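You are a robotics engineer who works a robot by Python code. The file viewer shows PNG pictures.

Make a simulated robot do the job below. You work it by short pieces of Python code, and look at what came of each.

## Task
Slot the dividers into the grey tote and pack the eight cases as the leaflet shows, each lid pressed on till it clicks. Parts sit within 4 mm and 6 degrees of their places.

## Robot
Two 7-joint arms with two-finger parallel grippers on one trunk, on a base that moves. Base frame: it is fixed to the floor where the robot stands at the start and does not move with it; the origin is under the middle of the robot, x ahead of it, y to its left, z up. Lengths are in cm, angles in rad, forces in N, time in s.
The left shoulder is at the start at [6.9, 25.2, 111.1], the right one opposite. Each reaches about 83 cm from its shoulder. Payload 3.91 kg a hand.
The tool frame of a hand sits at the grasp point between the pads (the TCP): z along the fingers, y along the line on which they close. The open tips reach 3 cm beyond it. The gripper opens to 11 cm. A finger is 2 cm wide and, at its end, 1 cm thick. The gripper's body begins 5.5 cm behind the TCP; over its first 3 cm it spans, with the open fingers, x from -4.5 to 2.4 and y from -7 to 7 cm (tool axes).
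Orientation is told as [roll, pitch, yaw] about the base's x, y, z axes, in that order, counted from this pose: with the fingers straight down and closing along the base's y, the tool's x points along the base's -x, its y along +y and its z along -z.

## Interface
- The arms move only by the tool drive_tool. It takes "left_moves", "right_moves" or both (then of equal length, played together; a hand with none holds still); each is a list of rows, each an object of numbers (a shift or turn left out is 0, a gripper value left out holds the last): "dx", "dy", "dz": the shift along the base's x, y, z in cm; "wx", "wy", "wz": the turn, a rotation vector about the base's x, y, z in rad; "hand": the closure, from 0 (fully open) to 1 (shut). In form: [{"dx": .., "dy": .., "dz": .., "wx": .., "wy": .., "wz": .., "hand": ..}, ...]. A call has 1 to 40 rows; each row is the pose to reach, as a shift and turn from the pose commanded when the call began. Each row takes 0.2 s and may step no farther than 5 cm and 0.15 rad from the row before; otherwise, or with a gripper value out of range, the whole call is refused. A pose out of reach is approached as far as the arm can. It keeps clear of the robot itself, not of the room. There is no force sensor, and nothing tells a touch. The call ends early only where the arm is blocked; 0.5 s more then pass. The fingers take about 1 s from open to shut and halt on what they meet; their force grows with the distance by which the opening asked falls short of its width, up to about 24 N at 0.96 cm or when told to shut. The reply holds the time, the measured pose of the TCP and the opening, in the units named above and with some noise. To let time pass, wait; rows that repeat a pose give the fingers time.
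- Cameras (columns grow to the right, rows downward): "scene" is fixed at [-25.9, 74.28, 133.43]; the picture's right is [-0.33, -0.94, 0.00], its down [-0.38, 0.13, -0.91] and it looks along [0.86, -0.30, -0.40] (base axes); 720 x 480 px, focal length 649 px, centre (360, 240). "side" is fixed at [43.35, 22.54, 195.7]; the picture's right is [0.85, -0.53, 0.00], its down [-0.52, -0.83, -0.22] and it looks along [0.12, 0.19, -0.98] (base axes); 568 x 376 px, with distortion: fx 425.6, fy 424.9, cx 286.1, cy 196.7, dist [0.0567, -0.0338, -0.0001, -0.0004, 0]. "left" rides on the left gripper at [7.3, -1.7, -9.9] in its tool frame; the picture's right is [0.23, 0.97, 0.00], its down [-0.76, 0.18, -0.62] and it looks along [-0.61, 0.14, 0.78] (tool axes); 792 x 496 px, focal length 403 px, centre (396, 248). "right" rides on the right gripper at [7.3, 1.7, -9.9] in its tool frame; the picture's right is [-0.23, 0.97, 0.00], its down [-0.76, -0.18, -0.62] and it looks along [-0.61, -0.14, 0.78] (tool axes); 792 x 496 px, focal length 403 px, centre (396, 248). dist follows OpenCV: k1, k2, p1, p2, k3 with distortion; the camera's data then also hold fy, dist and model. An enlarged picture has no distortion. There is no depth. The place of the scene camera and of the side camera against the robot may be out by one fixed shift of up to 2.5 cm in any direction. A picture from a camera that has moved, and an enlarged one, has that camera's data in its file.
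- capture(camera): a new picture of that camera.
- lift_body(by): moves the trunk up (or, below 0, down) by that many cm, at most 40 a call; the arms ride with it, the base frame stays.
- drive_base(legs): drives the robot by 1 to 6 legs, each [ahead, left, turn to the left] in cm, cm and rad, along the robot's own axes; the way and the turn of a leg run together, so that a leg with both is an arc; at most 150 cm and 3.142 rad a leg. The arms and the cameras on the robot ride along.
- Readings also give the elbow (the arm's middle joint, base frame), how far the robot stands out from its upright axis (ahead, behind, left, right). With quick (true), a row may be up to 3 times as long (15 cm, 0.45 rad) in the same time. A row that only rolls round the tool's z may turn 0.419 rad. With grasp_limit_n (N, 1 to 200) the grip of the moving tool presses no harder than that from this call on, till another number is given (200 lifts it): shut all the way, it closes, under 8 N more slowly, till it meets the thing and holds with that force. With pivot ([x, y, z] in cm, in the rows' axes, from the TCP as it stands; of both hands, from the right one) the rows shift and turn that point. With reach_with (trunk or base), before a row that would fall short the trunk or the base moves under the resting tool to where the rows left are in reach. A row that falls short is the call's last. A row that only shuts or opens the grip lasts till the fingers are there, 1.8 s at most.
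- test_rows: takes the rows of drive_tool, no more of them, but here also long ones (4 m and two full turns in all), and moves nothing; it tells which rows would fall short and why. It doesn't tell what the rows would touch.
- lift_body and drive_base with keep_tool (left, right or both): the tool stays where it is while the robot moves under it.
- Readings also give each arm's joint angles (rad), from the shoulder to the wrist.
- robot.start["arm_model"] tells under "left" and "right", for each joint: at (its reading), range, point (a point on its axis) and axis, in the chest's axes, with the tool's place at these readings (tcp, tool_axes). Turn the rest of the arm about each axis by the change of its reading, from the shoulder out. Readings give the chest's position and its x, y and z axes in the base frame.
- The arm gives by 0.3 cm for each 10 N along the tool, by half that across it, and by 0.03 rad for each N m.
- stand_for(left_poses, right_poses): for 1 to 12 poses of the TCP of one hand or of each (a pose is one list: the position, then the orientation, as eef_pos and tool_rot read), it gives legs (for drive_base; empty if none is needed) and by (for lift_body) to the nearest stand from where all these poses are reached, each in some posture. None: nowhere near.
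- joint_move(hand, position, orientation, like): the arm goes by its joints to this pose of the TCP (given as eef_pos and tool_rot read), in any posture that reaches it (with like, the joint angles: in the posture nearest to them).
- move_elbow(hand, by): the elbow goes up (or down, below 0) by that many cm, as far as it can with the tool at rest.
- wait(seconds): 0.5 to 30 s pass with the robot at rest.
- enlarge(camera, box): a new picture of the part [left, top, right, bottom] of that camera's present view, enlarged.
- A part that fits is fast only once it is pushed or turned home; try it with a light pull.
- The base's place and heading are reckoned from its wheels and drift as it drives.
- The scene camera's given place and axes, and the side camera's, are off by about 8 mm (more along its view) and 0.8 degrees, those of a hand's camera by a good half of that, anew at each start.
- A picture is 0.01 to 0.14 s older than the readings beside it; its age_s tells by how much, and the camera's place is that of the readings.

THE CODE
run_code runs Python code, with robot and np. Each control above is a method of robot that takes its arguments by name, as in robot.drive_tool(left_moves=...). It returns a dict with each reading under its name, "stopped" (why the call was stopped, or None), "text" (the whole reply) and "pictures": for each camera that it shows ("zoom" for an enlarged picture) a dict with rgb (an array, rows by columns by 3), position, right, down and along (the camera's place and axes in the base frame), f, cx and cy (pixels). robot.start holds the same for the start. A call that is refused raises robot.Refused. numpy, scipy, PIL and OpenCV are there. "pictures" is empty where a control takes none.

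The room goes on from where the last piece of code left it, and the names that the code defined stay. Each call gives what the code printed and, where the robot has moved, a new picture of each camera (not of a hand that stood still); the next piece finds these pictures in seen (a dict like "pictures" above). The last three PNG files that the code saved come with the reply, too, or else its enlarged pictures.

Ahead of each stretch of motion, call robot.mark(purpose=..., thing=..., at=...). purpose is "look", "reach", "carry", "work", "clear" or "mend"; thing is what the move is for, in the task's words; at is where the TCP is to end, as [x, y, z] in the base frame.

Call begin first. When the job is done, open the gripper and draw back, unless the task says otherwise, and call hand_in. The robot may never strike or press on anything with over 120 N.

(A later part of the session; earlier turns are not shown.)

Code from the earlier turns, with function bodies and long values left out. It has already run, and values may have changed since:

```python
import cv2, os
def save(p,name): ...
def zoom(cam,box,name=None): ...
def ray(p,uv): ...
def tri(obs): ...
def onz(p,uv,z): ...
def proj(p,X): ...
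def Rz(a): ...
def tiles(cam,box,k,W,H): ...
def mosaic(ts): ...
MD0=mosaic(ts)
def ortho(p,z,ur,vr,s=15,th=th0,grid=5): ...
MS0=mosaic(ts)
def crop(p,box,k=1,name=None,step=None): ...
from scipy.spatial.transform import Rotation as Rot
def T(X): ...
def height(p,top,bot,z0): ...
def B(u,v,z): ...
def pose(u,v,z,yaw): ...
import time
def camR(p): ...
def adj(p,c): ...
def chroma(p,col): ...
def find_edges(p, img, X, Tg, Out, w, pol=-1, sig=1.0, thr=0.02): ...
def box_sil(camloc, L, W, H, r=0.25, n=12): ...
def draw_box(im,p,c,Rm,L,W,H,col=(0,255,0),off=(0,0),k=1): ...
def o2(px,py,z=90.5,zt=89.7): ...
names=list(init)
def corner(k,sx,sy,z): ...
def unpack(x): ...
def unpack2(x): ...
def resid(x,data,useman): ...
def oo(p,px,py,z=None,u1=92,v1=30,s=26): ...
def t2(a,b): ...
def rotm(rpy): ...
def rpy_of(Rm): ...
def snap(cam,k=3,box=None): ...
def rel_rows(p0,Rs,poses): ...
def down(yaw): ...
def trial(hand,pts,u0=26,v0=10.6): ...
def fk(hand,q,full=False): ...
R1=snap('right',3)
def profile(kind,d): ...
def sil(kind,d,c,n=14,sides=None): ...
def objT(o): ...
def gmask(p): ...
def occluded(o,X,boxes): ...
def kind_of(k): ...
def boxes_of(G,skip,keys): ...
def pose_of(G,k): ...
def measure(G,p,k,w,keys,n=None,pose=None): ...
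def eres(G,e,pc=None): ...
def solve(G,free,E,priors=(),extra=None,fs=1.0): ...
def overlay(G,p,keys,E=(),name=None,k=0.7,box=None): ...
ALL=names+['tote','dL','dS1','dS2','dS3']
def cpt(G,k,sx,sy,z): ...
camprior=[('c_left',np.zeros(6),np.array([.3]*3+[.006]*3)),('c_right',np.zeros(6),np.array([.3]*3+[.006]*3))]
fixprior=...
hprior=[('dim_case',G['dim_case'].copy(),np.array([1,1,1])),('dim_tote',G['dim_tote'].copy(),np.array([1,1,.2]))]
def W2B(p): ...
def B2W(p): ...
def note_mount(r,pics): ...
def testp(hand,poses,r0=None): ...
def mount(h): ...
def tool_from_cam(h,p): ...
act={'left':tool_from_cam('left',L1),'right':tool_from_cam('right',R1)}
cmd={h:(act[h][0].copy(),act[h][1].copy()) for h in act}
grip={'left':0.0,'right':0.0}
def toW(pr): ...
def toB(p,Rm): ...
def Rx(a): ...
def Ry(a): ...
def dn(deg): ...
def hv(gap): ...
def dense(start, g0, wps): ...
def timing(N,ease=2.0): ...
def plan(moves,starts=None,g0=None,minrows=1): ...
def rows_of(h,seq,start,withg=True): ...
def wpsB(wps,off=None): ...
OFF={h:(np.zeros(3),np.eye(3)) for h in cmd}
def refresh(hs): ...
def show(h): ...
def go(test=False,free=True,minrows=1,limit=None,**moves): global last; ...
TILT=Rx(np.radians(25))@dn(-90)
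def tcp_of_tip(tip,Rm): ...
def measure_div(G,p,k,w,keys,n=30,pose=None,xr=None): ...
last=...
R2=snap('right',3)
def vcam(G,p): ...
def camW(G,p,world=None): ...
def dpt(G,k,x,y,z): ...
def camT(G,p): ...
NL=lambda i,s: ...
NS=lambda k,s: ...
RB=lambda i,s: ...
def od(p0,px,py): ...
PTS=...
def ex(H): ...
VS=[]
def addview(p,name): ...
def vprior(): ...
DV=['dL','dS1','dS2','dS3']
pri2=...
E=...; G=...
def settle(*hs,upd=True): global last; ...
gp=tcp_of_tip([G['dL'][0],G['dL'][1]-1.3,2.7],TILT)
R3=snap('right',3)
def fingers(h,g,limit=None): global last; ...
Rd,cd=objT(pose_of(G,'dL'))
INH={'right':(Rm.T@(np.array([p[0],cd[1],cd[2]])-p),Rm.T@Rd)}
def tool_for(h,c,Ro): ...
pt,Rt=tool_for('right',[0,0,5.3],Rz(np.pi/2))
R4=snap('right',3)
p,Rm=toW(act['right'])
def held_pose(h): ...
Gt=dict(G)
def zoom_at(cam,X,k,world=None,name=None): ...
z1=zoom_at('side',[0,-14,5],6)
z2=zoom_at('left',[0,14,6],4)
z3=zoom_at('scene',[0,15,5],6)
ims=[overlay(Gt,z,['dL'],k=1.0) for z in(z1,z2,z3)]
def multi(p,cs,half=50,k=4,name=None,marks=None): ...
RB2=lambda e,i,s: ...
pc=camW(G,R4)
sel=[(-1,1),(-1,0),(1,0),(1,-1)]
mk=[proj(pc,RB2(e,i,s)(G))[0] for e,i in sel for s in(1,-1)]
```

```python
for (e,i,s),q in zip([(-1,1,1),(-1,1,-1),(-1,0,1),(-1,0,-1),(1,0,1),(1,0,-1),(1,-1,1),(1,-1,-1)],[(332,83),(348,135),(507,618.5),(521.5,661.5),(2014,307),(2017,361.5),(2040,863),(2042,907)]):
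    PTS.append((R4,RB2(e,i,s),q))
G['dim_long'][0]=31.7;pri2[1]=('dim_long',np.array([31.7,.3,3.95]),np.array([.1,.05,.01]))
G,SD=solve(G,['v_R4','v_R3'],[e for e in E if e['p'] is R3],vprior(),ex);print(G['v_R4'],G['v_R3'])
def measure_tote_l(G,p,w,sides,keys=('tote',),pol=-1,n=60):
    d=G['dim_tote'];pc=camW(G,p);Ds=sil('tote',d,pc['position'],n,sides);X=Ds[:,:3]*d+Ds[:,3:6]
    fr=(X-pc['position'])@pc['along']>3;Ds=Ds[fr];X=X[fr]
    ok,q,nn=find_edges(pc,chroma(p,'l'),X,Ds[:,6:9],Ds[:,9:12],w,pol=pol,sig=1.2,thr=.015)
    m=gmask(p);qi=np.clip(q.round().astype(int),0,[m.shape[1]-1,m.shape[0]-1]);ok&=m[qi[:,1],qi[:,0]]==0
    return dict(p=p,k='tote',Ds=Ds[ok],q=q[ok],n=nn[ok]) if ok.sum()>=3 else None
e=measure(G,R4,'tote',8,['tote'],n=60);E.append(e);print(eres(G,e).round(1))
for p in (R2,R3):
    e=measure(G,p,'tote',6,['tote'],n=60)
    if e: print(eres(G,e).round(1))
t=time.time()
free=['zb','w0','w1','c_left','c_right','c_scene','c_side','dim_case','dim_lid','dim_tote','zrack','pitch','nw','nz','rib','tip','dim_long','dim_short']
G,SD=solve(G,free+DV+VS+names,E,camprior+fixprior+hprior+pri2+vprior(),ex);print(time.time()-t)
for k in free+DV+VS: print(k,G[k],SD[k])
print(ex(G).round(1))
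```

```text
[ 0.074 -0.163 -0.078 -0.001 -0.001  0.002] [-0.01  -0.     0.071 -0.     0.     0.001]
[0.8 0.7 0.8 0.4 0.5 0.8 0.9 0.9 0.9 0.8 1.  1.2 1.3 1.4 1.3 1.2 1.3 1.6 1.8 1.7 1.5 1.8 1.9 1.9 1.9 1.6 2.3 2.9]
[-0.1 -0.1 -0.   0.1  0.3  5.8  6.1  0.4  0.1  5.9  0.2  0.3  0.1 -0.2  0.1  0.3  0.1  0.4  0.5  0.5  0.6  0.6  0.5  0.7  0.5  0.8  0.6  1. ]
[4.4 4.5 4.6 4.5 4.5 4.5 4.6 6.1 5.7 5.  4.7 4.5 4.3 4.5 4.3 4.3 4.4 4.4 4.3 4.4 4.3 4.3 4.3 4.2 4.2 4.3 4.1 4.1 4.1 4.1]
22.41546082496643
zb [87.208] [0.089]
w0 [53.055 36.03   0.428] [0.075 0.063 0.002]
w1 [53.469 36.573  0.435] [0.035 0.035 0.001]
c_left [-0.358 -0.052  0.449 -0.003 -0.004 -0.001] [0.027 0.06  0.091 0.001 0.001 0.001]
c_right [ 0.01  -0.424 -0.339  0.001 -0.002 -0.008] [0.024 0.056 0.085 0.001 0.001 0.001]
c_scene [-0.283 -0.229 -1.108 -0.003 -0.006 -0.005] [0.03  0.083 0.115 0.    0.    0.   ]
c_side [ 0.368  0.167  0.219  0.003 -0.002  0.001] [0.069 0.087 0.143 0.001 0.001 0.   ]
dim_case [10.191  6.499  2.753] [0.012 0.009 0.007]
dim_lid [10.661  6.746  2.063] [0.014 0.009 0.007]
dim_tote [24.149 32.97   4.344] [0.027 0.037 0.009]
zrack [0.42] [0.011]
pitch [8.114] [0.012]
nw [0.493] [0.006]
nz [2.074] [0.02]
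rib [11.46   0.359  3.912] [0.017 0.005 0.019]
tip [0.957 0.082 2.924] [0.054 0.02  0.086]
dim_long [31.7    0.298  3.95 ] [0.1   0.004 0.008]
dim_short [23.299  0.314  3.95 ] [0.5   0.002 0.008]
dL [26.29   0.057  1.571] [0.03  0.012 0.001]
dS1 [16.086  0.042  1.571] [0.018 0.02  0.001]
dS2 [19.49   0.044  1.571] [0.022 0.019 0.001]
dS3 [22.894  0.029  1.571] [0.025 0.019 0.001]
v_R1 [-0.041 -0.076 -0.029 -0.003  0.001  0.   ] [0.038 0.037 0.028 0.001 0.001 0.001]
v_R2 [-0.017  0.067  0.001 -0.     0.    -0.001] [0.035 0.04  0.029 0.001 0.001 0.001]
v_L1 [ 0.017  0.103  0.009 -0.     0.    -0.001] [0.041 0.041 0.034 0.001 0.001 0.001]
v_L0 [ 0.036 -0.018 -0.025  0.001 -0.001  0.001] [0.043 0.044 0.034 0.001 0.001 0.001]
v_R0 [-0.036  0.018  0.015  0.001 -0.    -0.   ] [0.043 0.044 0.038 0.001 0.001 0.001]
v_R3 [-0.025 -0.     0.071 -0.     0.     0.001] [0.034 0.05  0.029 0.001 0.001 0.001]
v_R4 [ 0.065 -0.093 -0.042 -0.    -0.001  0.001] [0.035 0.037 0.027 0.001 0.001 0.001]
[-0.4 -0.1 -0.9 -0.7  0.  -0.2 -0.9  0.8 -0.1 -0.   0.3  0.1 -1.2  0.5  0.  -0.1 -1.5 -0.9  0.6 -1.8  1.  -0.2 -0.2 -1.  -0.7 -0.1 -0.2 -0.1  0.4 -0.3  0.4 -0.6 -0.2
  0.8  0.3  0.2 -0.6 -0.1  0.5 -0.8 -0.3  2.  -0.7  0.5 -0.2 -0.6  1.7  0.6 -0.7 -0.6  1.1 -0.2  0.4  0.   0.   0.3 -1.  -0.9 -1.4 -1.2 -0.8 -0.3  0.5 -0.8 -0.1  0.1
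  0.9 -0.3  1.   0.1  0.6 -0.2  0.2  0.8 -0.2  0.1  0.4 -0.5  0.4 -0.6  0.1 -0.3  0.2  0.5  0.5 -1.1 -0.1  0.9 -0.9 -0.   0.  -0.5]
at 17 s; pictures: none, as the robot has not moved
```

```python
def tool_from_view(G,p):
    # true tool pose in W from the fitted view
    pc=camW(G,p);ct=camT(G,p);Rt=camR(pc)@camR(ct).T;return pc['position']-Rt@ct['position'],Rt
def div_edges(G,p,k,pose,xr,w=6,n=25):
    d=G['dim_'+kind_of(k)];Rm,c=objT(pose);pc=camW(G,p);cl=(pc['position']-c)@Rm;s=np.sign(cl[1])
    ts=np.linspace(xr[0],xr[1],n)/d[0];out=[]
    for sg,zz,ch,pol in((-s,1,'w',-1),(s,1,'l',-1),(s,0,'w',-1)):
        Ds=np.array([[t,sg*.5,zz,0,0,0,1,0,0,0,sg,0] for t in ts],float);X=(Ds[:,:3]*d)@Rm.T+c
        ok,q,nn=find_edges(pc,chroma(p,ch),X,Ds[:,6:9]@Rm.T,Ds[:,9:12]@Rm.T,w,pol=pol,sig=1.2,thr=.01)
        m=gmask(p);qi=np.clip(q.round().astype(int),0,[m.shape[1]-1,m.shape[0]-1]);ok&=m[qi[:,1],qi[:,0]]==0
        if ok.sum()>2: out.append(dict(p=p,k=k,key='held',Ds=Ds[ok],q=q[ok],n=nn[ok]))
    return out
def held_from_view(G,p):
    pt,Rt=tool_from_view(G,p);t,Rr=INH[p['cam']];return np.r_[pt+Rt@t,Rot.from_matrix(Rt@Rr).as_euler('xyz')]
# in-hand guess from the view at the grasp
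pt,Rt=tool_from_view(G,R3);Rd,cd=objT(pose_of(G,'dL'));print('tool at grasp',pt,np.degrees(rpy_of(Rt)))
t=Rt.T@(cd-pt);print(t);INH['right']=(t,Rt.T@Rd)
h0=held_from_view(G,R4);print('guess',h0[:3],np.degrees(h0[3:]))
G['held']=h0.copy()
for w in(8,3):
    Eh=div_edges(G,R4,'dL',G['held'],(0.8,7),w)
    G,SD=solve(G,['held'],Eh,[('held',h0,np.array([.2,.02,.03,.01,.002,.02]))])
    print(G['held'][:3],np.degrees(G['held'][3:]),SD['held'],[eres(G,e).round(1) for e in Eh])
pc=camW(G,R4);Gt=dict(G);Gt['dL']=G['held']
mk=[proj(pc,NL(0,s)(Gt))[0] for s in(1,-1)]
multi(R4,[(mk[0]+mk[1])/2],half=80,k=4,name='a.png',marks=mk);
```

```text
tool at grasp [26.233 -2.363  5.175] [  0.282  24.962 -89.842]
[0.187 0.038 5.332]
guess [0.012 0.023 5.367] [-0.024  0.013 89.978]
[-0.051  0.023  5.351] [-0.057  0.026 90.095] [0.006 0.02  0.03  0.001 0.002 0.001] [array([0.6, 0.6, 0.6, 0.5, 0.5, 0.5, 0.5, 0.5, 0.6, 0.6, 0.6, 0.6, 0.6, 0.6, 0.6, 0.6, 0.6]), array([0.5, 0.6, 0.4, 0.6, 0.7, 0.7, 0.6, 0.6, 0.6, 0.6, 0.5, 0.5, 0.5, 0.5, 0.5, 0.5, 0.5]), array([-0.1, -0.1, -0. , -0. , -0.1, -0. , -0.1,  0.1, -0. ,  0. , -0. ,  0. ,  0.1,  0.1,  0.1,  0. ,  0. ,  0. ,  0.1,  0.1,  0. , -0. ])]
[-0.051  0.023  5.351] [-0.057  0.026 90.094] [0.006 0.02  0.03  0.001 0.002 0.001] [array([0.6, 0.6, 0.6, 0.5, 0.5, 0.5, 0.5, 0.5, 0.6, 0.6, 0.6, 0.6, 0.6, 0.6, 0.6, 0.7, 0.6]), array([0.5, 0.6, 0.4, 0.6, 0.7, 0.7, 0.6, 0.6, 0.6, 0.6, 0.5, 0.5, 0.5, 0.5, 0.5, 0.5, 0.5]), array([-0.1, -0.1, -0. , -0. , -0.1, -0. , -0.1,  0.1, -0. ,  0. , -0. ,  0. ,  0. ,  0.1,  0.1,  0. ,  0. ,  0. ,  0.1,  0.1,  0. , -0. ])]
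at 17 s; pictures: a.png
```

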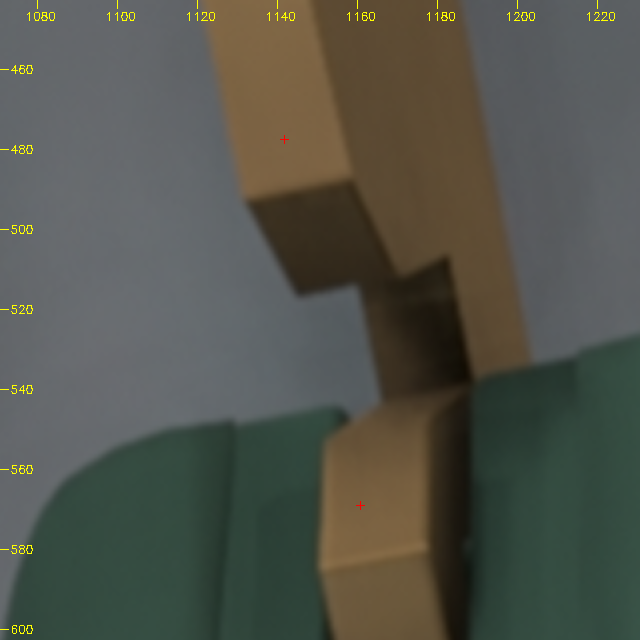

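```python
def exn(H):
    Rm,c=objT(H['held']);pc=camW(H,R4)
    return np.concatenate([proj(pc,Rm@np.array([s*H['nw'][0],0,H['dim_long'][2]])+c)[0]-q for s,q in((1,(1145.5,490)),(-1,(1164,583)))])
G,SD=solve(G,['held'],Eh,[('held',h0,np.array([.2,.3,.03,.01,.002,.02]))],exn);print(G['held'][:3],np.degrees(G['held'][3:]),exn(G))
def set_inh(p,pose):
    pt,Rt=tool_from_view(G,p);Rd,cd=objT(pose);INH[p['cam']]=(Rt.T@(cd-pt),Rt.T@Rd)
set_inh(R4,G['held'])
def rebase(p):
    # make OFF such that targets in W refer to the true tool pose seen in view p
    h=p['cam'];pb,Rb=toB(*tool_from_view(G,p));OFF[h]=(cmd[h][0]-pb,cmd[h][1]@Rb.T)
rebase(R4)
pt,Rt=tool_for('right',[0,0,4.0],Rz(np.pi/2))
go(right=[dict(p=pt,R=Rt,v=0.7)],minrows=3);settle('right',upd=False)
R5=snap('right',3);addview(R5,'R5')
from scipy.ndimage import shift as ndshift
def track(pa,qa,pb,qb0,half=16,srch=25):
    a=cv2.cvtColor(pa['rgb'],cv2.COLOR_RGB2GRAY).astype(np.float32);b=cv2.cvtColor(pb['rgb'],cv2.COLOR_RGB2GRAY).astype(np.float32)
    t=cv2.getRectSubPix(a,(2*half+1,2*half+1),(float(qa[0]),float(qa[1])));s=cv2.getRectSubPix(b,(2*(half+srch)+1,)*2,(float(qb0[0]),float(qb0[1])))
    r=cv2.matchTemplate(s,t,cv2.TM_CCOEFF_NORMED);y,x=np.unravel_index(r.argmax(),r.shape)
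    if 0<x<2*srch and 0<y<2*srch:
        dx=.5*(r[y,x-1]-r[y,x+1])/(r[y,x-1]-2*r[y,x]+r[y,x+1]);dy=.5*(r[y-1,x]-r[y+1,x])/(r[y-1,x]-2*r[y,x]+r[y+1,x])
    else: dx=dy=0
    return np.array(qb0)+[x-srch+dx,y-srch+dy],r.max()
def ribfit(pn,pref=R4):
    G[pn['vk']]=G[pn['vk']] if G[pn['vk']].any() else G['v_R4'].copy()
    pc=camW(G,pn);pts=[]
    for p,f,q in PTS:
        if p is pref:
            q0=proj(pc,f(G))[0]
            if 30<q0[0]<2346 and 30<q0[1]<1000:
                q1,sc=track(pref,q,pn,q0,srch=14)
                if sc>.8: pts.append((f,q1))
    exr=lambda H:np.concatenate([proj(camW(H,pn),f(H))[0]-q for f,q in pts])
    pri=[(pn['vk'],np.zeros(6),np.array([.1]*3+[.002]*3))]
    H,SD=solve(G,[pn['vk']],[],pri,exr);Et=[e for e in [measure(H,pn,'tote',4,['tote'],n=60)] if e]
    H,SD=solve(H,[pn['vk']],Et,pri,exr);G[pn['vk']]=H[pn['vk']];print(len(pts),G[pn['vk']],exr(G).round(1))
    h=held_from_view(G,pn);print('held',h[:3],np.degrees(h[3:]))
    return h
h=ribfit(R5);G['held']=h
print([eres(G,e).mean().round(1) for e in div_edges(G,R5,'dL',h,(0.8,7),5)])
```

```text
[-0.049 -0.123  5.357] [-0.049  0.024 90.121] [-0.838  1.128 -0.402 -0.921]
rows 4 t 17.9 chest [23.39, 22.47, 112.05]
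right act W [-0.014 -2.286  8.874] rpy [  0.35  24.91 -89.77] act-cmd [-0.026 -0.143  0.005] [ 0.   -0.05  0.14] gap 0.25 q [2.107, 0.536, -1.532, 2.154, -1.527, 1.168, 0.01]
right act W [ 0.001 -2.28   8.894] rpy [  0.37  24.92 -89.77] act-cmd [-0.011 -0.137  0.024] [ 0.01 -0.06  0.13] gap 0.25 q [2.107, 0.536, -1.531, 2.154, -1.527, 1.168, 0.01]
7 [-0.027  0.033 -0.011  0.001  0.001 -0.001] [ 1.1  0.2  0.9 -0.2  0.8 -0.5  0.6 -0.4 -0.2  0.4 -1.   0.   0.3 -0.9]
held [-0.044  0.035  4.119] [-0.036  0.02  90.121]
[np.float64(0.6), np.float64(0.5), np.float64(-0.1)]
at 18 s; pictures: scene, right, side, 279_zoom.png, 280_zoom.png, 281_zoom.png
```

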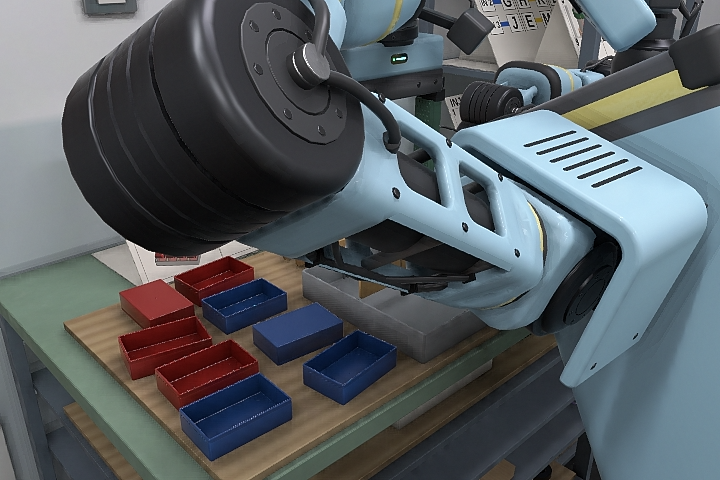

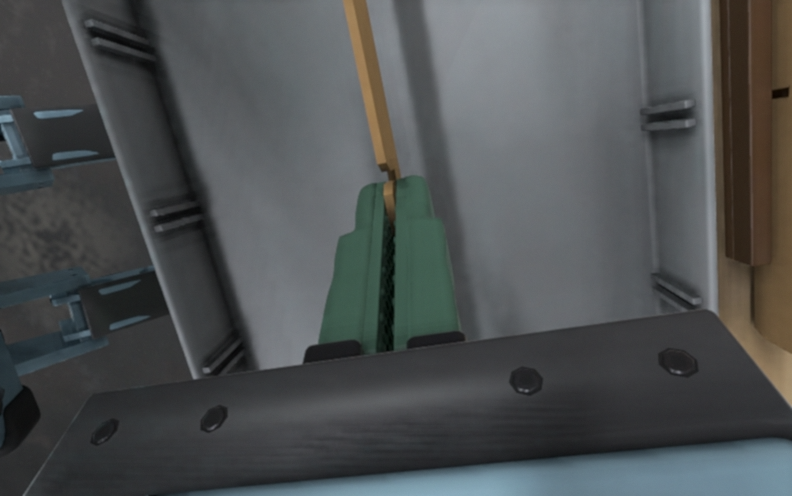

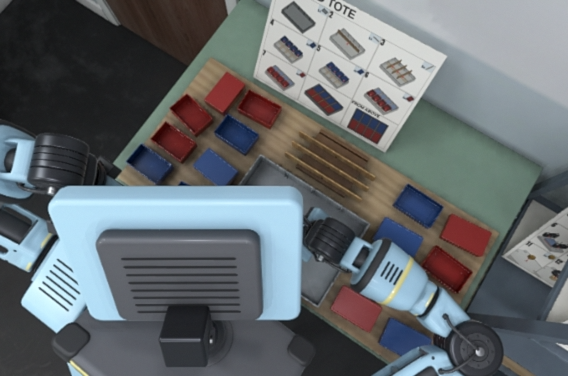

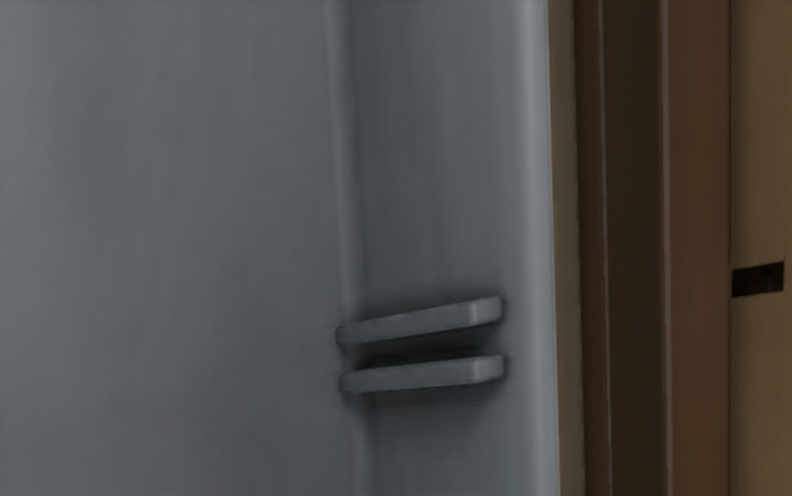

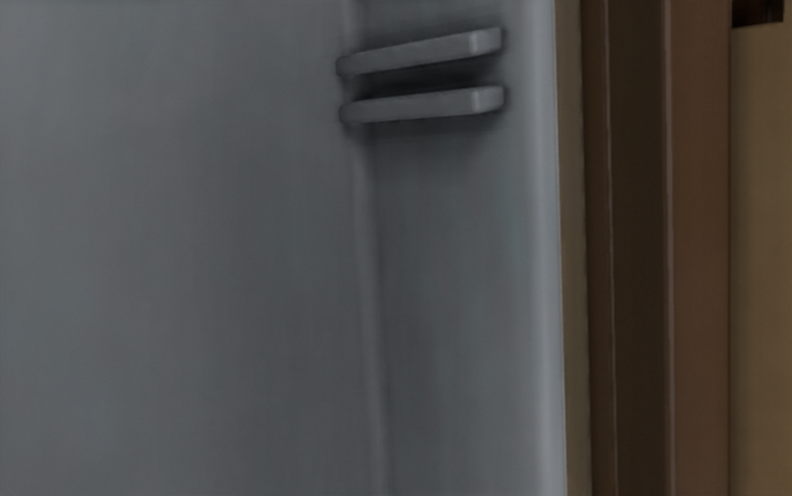

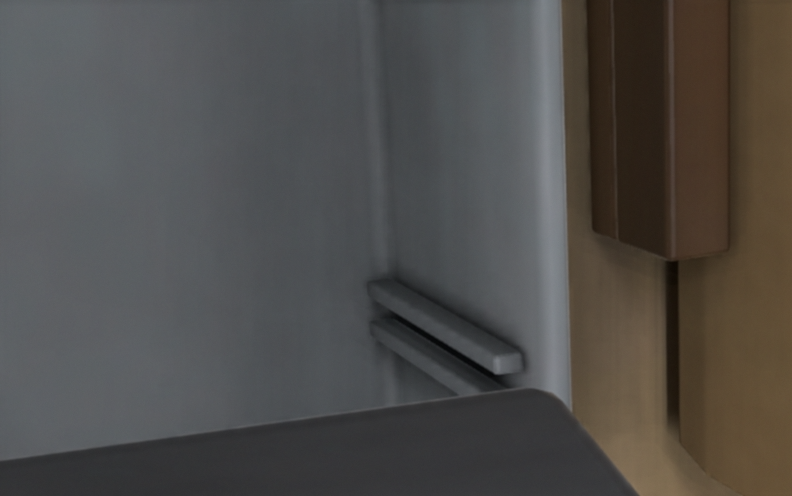

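```python
rebase(R5)
p1,Rt=tool_for('right',[0.005,0,3.9],Rz(np.pi/2));p2,_=tool_for('right',[0.005,0,2.9],Rz(np.pi/2))
go(right=[dict(p=p1,R=Rt,v=0.25,b=0.05),dict(p=p2,v=0.5)]);settle('right',upd=False)
R6=snap('right',3);addview(R6,'R6')
h=ribfit(R6);G['held']=h
print([eres(G,e).mean().round(1) for e in div_edges(G,R6,'dL',h,(0.8,7),8)])
Gt=dict(G);Gt['dL']=h
z2=zoom_at('left',[0,14,4],4);z3=zoom_at('scene',[0,12,5],4)
save(np.hstack([overlay(Gt,z2,['dL'],k=.8)[:380],overlay(Gt,z3,['dL'],k=.8)[:380]]),'a.png')
```

```text
rows 5 t 19.8 chest [23.38, 22.47, 112.05]
right act W [-0.085 -2.152  7.753] rpy [  0.48  24.19 -89.67] act-cmd [-0.144  0.028  0.103] [-0.74 -0.2   0.3 ] gap 0.25 q [2.091, 0.529, -1.55, 2.152, -1.557, 1.164, 0.014]
right act W [-0.092 -2.149  7.753] rpy [  0.49  24.18 -89.67] act-cmd [-0.151  0.031  0.103] [-0.75 -0.21  0.3 ] gap 0.25 q [2.091, 0.529, -1.55, 2.152, -1.557, 1.164, 0.014]
6 [ 0.057 -0.093 -0.031  0.001 -0.001 -0.001] [ 0.6 -0.3  0.2  0.1  1.  -0.1  0.4 -0.2 -0.5  0.1 -1.  -0.3]
held [-0.017 -0.007  2.925] [-0.25   0.713 90.156]
[np.float64(2.6), np.float64(-1.1), np.float64(-1.3)]
at 20 s; pictures: scene, right, side, a.png
```

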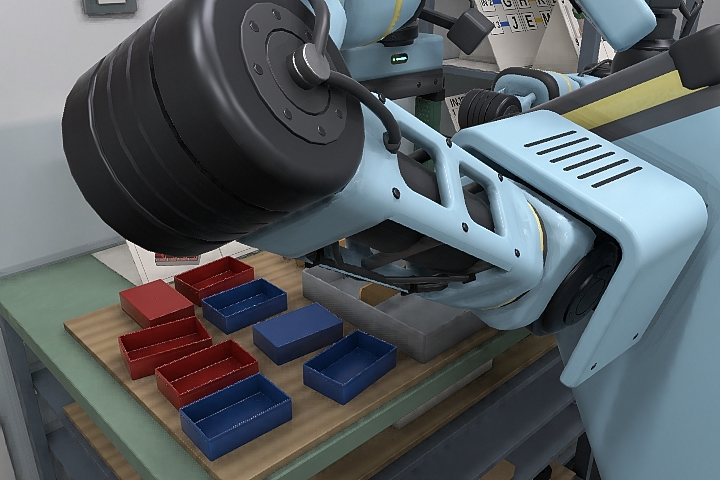

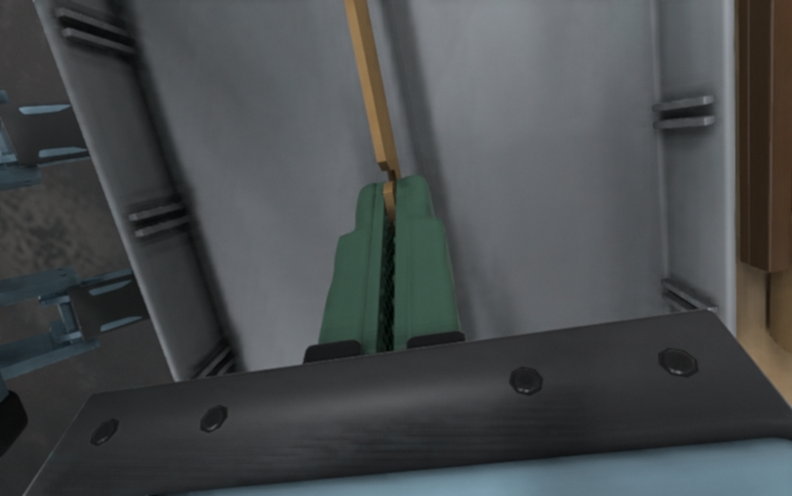

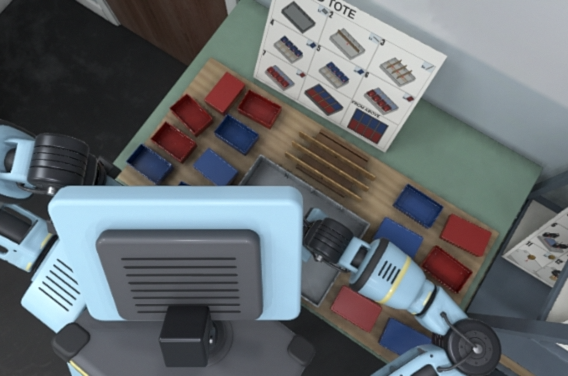

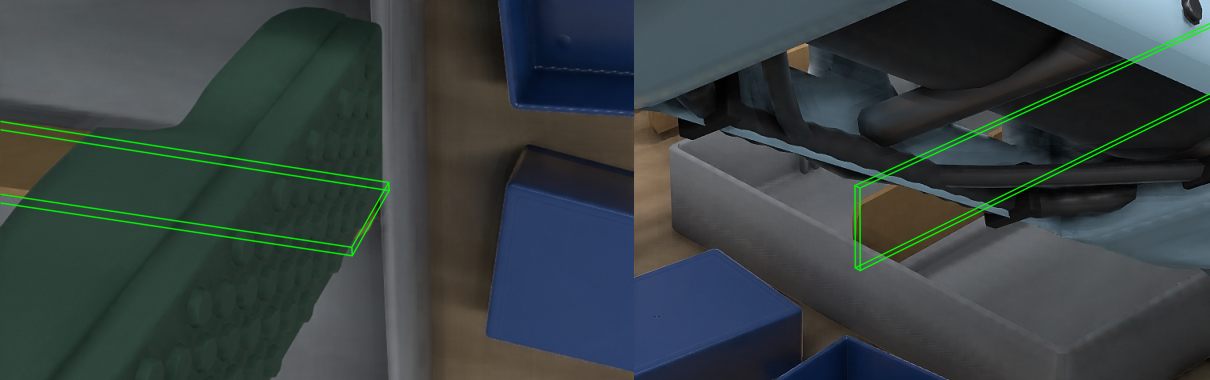

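```python
z1=zoom_at('side',[0,-15,5],6);z2=zoom_at('left',[0,6,4],3);z3=zoom_at('scene',[0,13,5],6)
save(np.vstack([np.hstack([cv2.resize(overlay(Gt,z1,['dL'],k=1),(720,480)),z3['rgb']]),np.hstack([cv2.resize(overlay(Gt,z2,['dL'],k=1),(720,480)),overlay(Gt,z3,['dL'],k=1)])]),'a.png')
pc=camW(G,R6);mk=[proj(pc,NL(0,s)(Gt))[0] for s in(1,-1)]
save(np.hstack([crop(p,[1020,0,1260,640],1.5) for p in(R5,R6)]),'b.png')
```

```text
at 20 s; pictures: a.png, b.png
```

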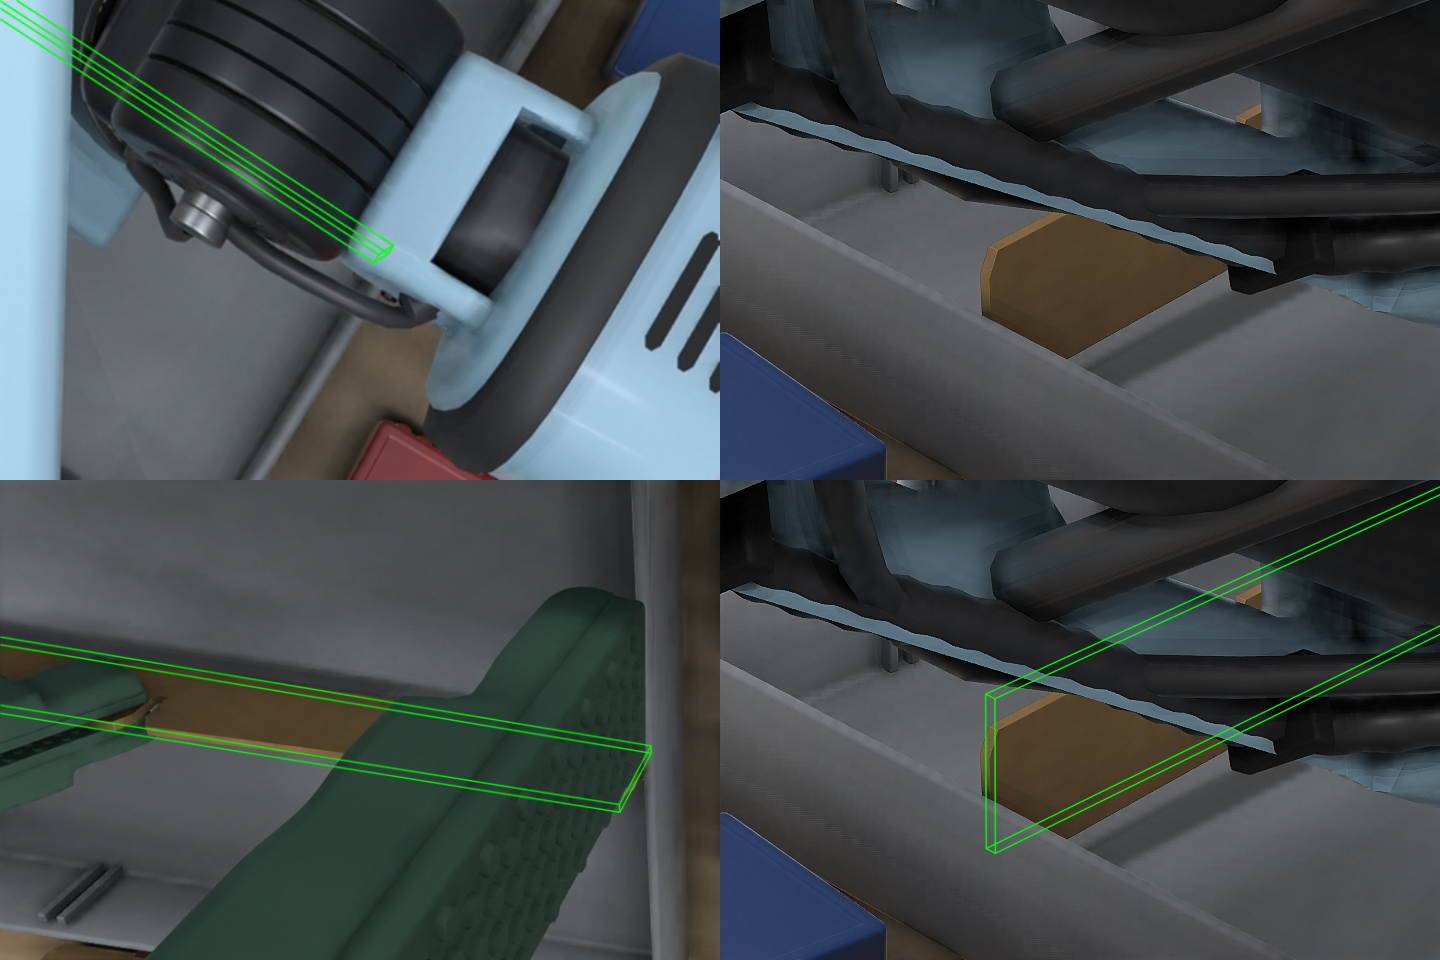

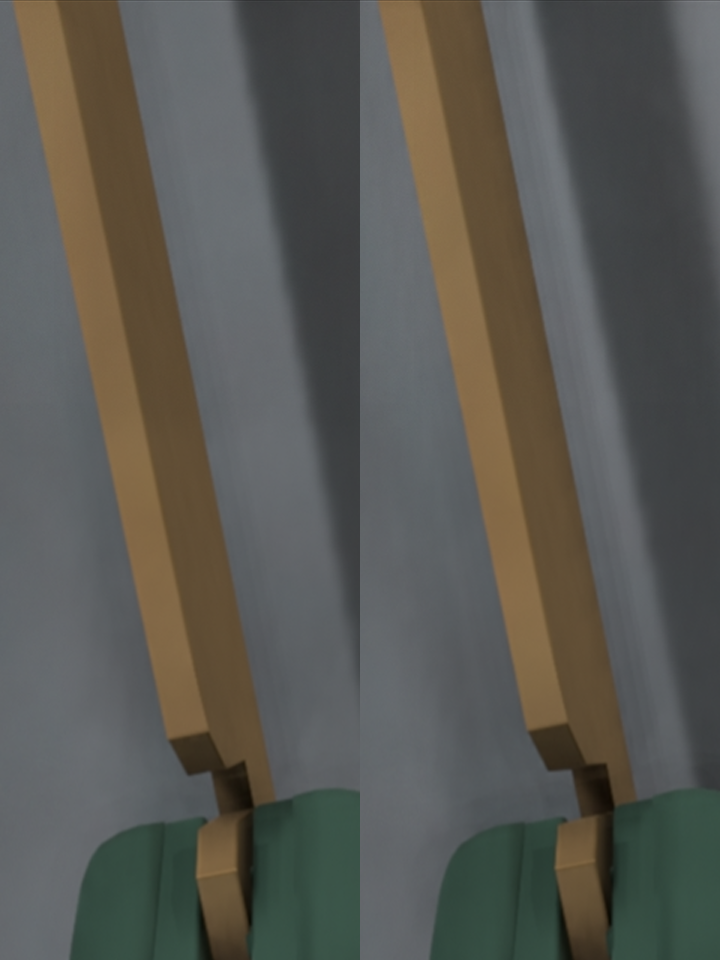

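```python
# end slots in the earlier views
pc=camW(G,R1);pd_=camW(G,MD0)
EB=lambda e,s:(lambda H:np.array([s*H['rib'][1],e*(H['rib'][0]+(H['dim_tote'][1]-H['dim_tote'][0])/2),H['rib'][2]]))
mk=[proj(pc,EB(e,s)(G))[0] for e in(1,-1) for s in(1,-1)];mk2=[proj(pd_,EB(e,s)(G))[0] for e in(1,-1) for s in(1,-1)]
def bright(p): return dict(p,rgb=np.clip(p['rgb'].astype(np.float32)*1.7,0,255).astype(np.uint8))
a=multi(bright(R1),[(mk[0]+mk[1])/2,(mk[2]+mk[3])/2],half=40,k=5,marks=mk);b=multi(MD0,[(mk2[0]+mk2[1])/2,(mk2[2]+mk2[3])/2],half=25,k=8,marks=mk2)
pc=camW(G,R6);sel=[(-1,1),(-1,0),(1,0),(1,-1)]
mk=[proj(pc,RB2(e,i,s)(G))[0] for e,i in sel for s in(1,-1)]
c=multi(bright(R6),[(mk[2*j]+mk[2*j+1])/2 for j in range(4)],marks=mk)
save(np.vstack([np.hstack([a,b]),c]),'a.png')
z3['vk']=None
def exs(H):
    Rm,c=objT(H['held']);pc=camW(H,z3);d=H['dim_long'];o=[]
    # near top edge and near bottom edge as lines in the oblique view
    for q,z in(((277,251),d[2]),((345,215),d[2]),((349,358),0),((505,265),0)):
        A,Bq=proj(pc,np.array([[10,.15,z],[16,.15,z]])@Rm.T+c);t=(Bq-A)/np.linalg.norm(Bq-A);o.append(np.cross(t,np.array(q)-A)/3)
    pc=camW(H,R6)
    for s,q in((1,(1145,483)),(-1,(1163.5,576))): o+=list(proj(pc,Rm@np.array([s*H['nw'][0],0,d[2]])+c)[0]-q)
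    return np.array(o)
h0=h.copy();G['held']=h0+[0,0,0,0,.04,0]
for w in(8,3):
    Eh=div_edges(G,R6,'dL',G['held'],(0.8,7),w)
    G,SD=solve(G,['held'],Eh,[('held',h0,np.array([.2,.3,.1,.01,.1,.02]))],exs)
print(G['held'][:3],np.degrees(G['held'][3:]),SD['held'],exs(G),[eres(G,e).round(1)[[0,-1]] for e in Eh])
Rm,c=objT(G['held']);print('ends',np.array([[15.9,0,0],[-15.9,0,0]])@Rm.T+c)
```

```text
[-0.006 -0.123  2.946] [-0.269  3.49  90.274] [0.009 0.022 0.076 0.001 0.006 0.001] [-0.973 -0.911  0.946  2.606 -0.95   0.935 -0.824 -0.609] [array([0.2, 1. ]), array([0.5, 0.8]), array([-0. , -0.2])]
ends [[ -0.082  15.747   1.978]
 [  0.07  -15.994   3.914]]
at 20 s; pictures: a.png
```

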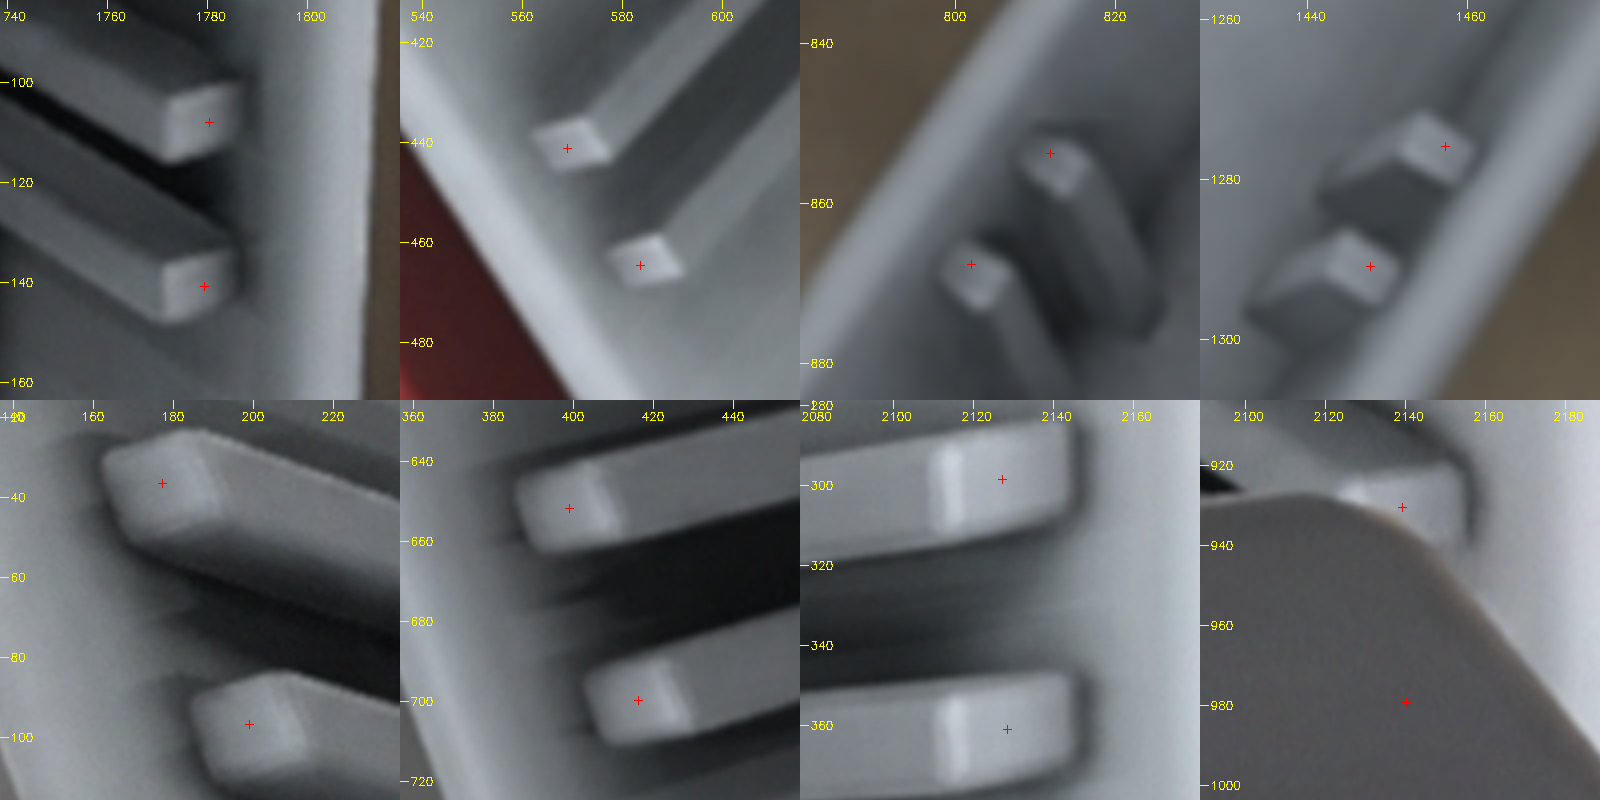

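```python
def cmdW(h):
    # commanded pose expressed as the W target that go() would need to keep it
    return toW((cmd[h][0]-OFF[h][0],OFF[h][1].T@cmd[h][1]))
def nudge(h,dp=(0,0,0),rot=(0,0,0),about=None):
    p,Rm=cmdW(h);Q=Rot.from_rotvec(np.radians(rot)).as_matrix();c=p if about is None else np.array(about,float)
    return c+Q@(p-c)+dp,Q@Rm
set_inh(R6,G['held'])
robot.mark(purpose='work',thing='long divider',at=W2B(cmdW('right')[0]-[0,0,2.6]).tolist())
p,Rm=nudge('right',(-0.01,0.05,0),(0,0,-0.55),about=[0,0,3])
go(right=[dict(p=p,R=Rm)],minrows=3);settle('right',upd=False)
R7=snap('right',3);addview(R7,'R7');h=ribfit(R7)
print([eres(dict(G,held=h),e).mean().round(1) for e in div_edges(G,R7,'dL',h,(0.8,7),8)])
Rm,c=objT(h);print('ends',np.array([[15.9,0,0],[-15.9,0,0]])@Rm.T+c)
z3=zoom_at('scene',[0,13,5],6);overlay(dict(G,dL=h),z3,['dL'],k=1,name='a.png');
```

```text
rows 3 t 21.0 chest [23.37, 22.49, 112.05]
right act W [-0.026 -2.2    7.803] rpy [  0.58  24.35 -90.01] act-cmd [-0.054 -0.071  0.153] [-0.58 -0.29  0.47] gap 0.25 q [2.091, 0.531, -1.55, 2.155, -1.562, 1.162, 0.021]
right act W [-0.028 -2.198  7.803] rpy [  0.58  24.35 -90.03] act-cmd [-0.056 -0.069  0.153] [-0.58 -0.28  0.45] gap 0.25 q [2.091, 0.531, -1.55, 2.155, -1.562, 1.162, 0.021]
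7 [-0.    -0.045 -0.092  0.001 -0.001  0.   ] [ 0.3 -0.3  0.4  0.4  0.6 -0.2  0.2  0.1 -1.2  0.3 -0.8 -0.6 -2.8 -0.1]
held [ 0.028 -0.124  2.942] [-0.364  3.353 89.94 ]
[np.float64(-1.3), np.float64(2.6), np.float64(1.0)]
ends [[  0.045  15.749   2.012]
 [  0.012 -15.996   3.872]]
at 22 s; pictures: scene, side, a.png
```

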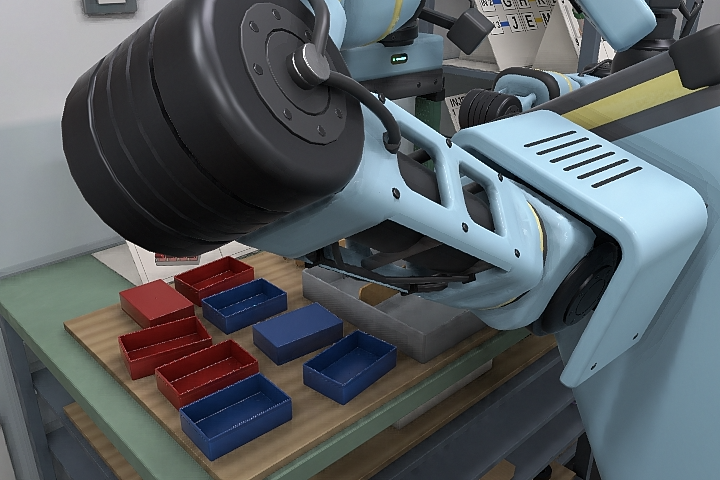

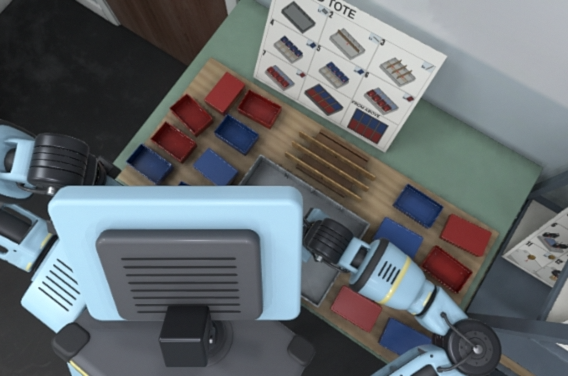

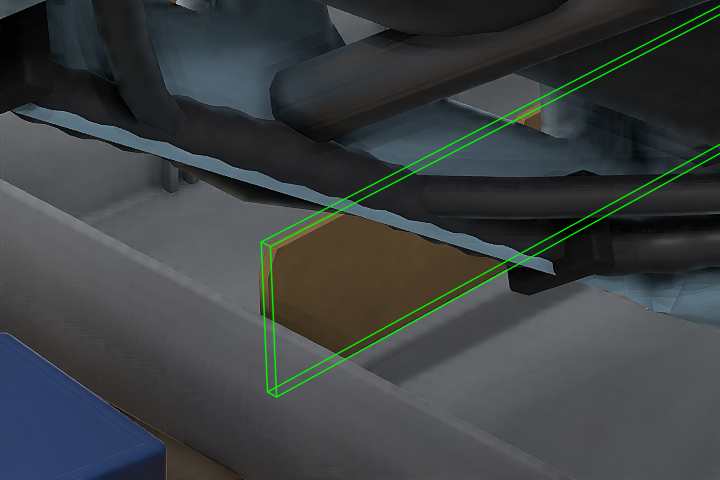

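```python
robot.mark(purpose='mend',thing='long divider',at=W2B(cmdW('right')[0]+[0,0,.4]).tolist())
p,Rm=nudge('right',(0,0.08,0.4),(0,0,0.1),about=[0,0,3])
go(right=[dict(p=p,R=Rm)],minrows=2);settle('right',upd=False)
R8=snap('right',3);addview(R8,'R8');h=ribfit(R8)
def fit_held(p,k,h0,xr,sig,notch=None):
    G['held']=h0.copy();Eh=[]
    ex_=None
    if notch:
        def ex_(H):
            Rm,c=objT(H['held']);pc=camW(H,p);return np.concatenate([proj(pc,Rm@np.array(X)+c)[0]-q for X,q in notch])
    for w in(8,3):
        Eh=div_edges(G,p,k,G['held'],xr,w);H,SD=solve(G,['held'],Eh,[('held',h0,np.array(sig))],ex_);G['held']=H['held']
    h=G['held'];Rm,c=objT(h);l=G['dim_'+kind_of(k)][0]/2
    print('fit',h[:3],np.degrees(h[3:]),'res',[eres(G,e).round(1)[[0,-1]].tolist() for e in Eh],'\nends',(np.array([[l,0,0],[-l,0,0]])@Rm.T+c).round(3).tolist());return h
G['dim_long'][0]=32.0
nq=[([s*G['nw'][0],0,3.95],track(R6,q,R8,q,half=20)[0]) for s,q in((1,(1145,483)),(-1,(1163.5,576)))];print(nq)
h=fit_held(R8,'dL',h,(0.8,7),[.2,.2,.03,.01,.003,.02],nq)
z3=zoom_at('scene',[0,13,5],6);overlay(dict(G,dL=h),z3,['dL'],k=1,name='a.png');
```

```text
rows 2 t 22.4 chest [23.4, 22.46, 112.05]
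right act W [-0.062 -2.041  8.047] rpy [  0.43  24.82 -90.27] act-cmd [-0.093  0.008 -0.004] [-0.11 -0.15  0.18] gap 0.25 q [2.091, 0.531, -1.543, 2.155, -1.557, 1.159, 0.024]
right act W [-0.068 -2.041  8.055] rpy [  0.46  24.84 -90.24] act-cmd [-0.099  0.008  0.004] [-0.09 -0.18  0.19] gap 0.25 q [2.091, 0.531, -1.543, 2.157, -1.559, 1.159, 0.024]
6 [ 0.006 -0.095 -0.043  0.001 -0.     0.001] [-0.2 -0.5  0.6  0.4  1.2 -0.2  0.6 -0.2 -1.3  0.4 -0.8 -0.4]
held [-0.02   0.033  3.261] [-0.216  2.827 89.808]
[([np.float64(0.4930717539766478), 0, 3.95], array([1144.921,  482.969])), ([np.float64(-0.4930717539766478), 0, 3.95], array([1163.456,  575.988]))]
fit [-0.021  0.031  3.248] [-0.234  2.859 89.821] res [[0.2, 1.0], [0.4, 0.8], [-0.0, -0.1]] 
ends [[0.029, 16.011, 2.45], [-0.071, -15.949, 4.047]]
at 23 s; pictures: scene, side, a.png
```

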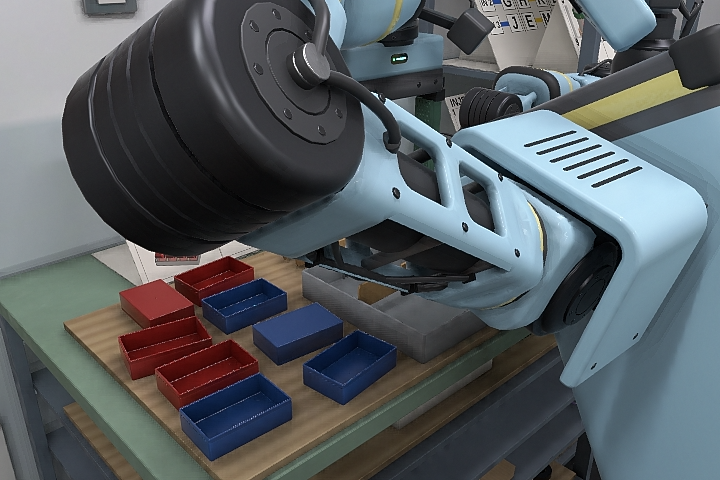

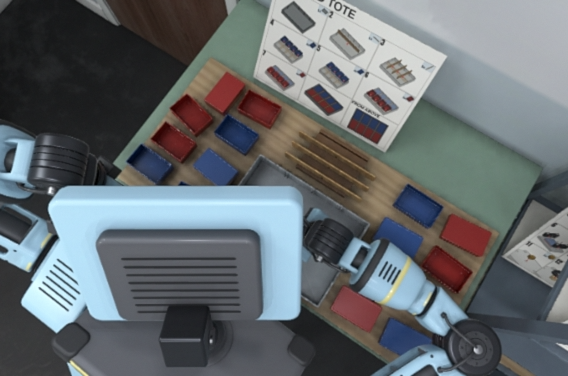

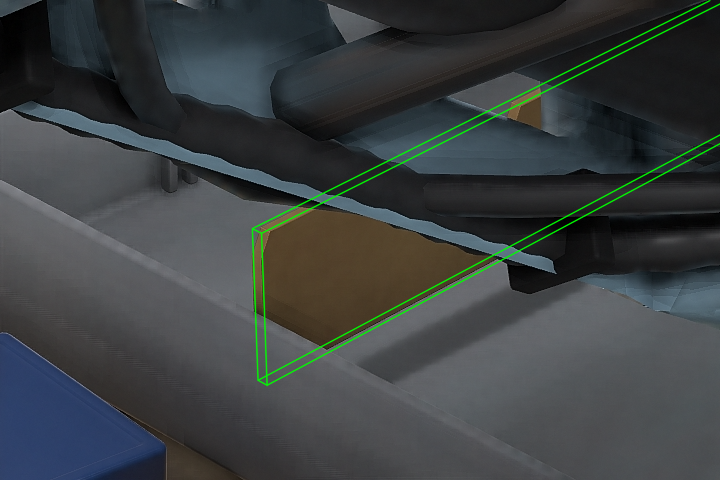

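```python
set_inh(R8,h)
robot.mark(purpose='work',thing='long divider',at=W2B(cmdW('right')[0]-[0,0,3]).tolist())
p1,Rm=nudge('right',(0.04,0,-0.1));p2,Rm=nudge('right',(0.04,-0.04,-0.8))
go(right=[dict(p=p1,R=Rm,v=.15,b=0.02),dict(p=p2,v=.4)]);settle('right',upd=False)
R9=snap('right',3);addview(R9,'R9');h=ribfit(R9)
nq=[([s*G['nw'][0],0,3.95],track(R6,q,R9,q,half=20)[0]) for s,q in((1,(1145,483)),(-1,(1163.5,576)))];print(nq)
h=fit_held(R9,'dL',h,(0.8,7),[.2,.2,.03,.01,.003,.02],nq)
z3=zoom_at('scene',[0,13,5],6);overlay(dict(G,dL=h),z3,['dL'],k=1,name='a.png');
```

```text
rows 5 t 24.1 chest [23.38, 22.46, 112.06]
right act W [-0.019 -2.117  7.203] rpy [  0.34  24.96 -90.14] act-cmd [-0.09  -0.028 -0.048] [ 0.03 -0.07  0.34] gap 0.25 q [2.075, 0.532, -1.552, 2.154, -1.574, 1.15, 0.017]
right act W [-0.019 -2.115  7.202] rpy [  0.34  24.97 -90.16] act-cmd [-0.091 -0.026 -0.048] [ 0.04 -0.07  0.32] gap 0.25 q [2.075, 0.532, -1.552, 2.154, -1.574, 1.15, 0.017]
7 [ 0.039 -0.083  0.039  0.003 -0.001  0.   ] [ 0.8 -0.3  0.3  0.7  0.5 -0.2  0.2 -0.1 -0.5  0.1  0.2 -0.1 -3.7 -0.5]
held [0.057 0.002 2.481] [-0.162  2.66  89.955]
[([np.float64(0.4930717539766478), 0, 3.95], array([1144.535,  483.122])), ([np.float64(-0.4930717539766478), 0, 3.95], array([1163.131,  576.147]))]
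fit [ 0.05  -0.002  2.468] [-0.131  2.69  90.054] res [[0.1, 0.7], [0.4, 0.8], [-0.1, -0.2]] 
ends [[0.035, 15.981, 1.718], [0.065, -15.984, 3.219]]
at 25 s; pictures: scene, right, side, a.png
```

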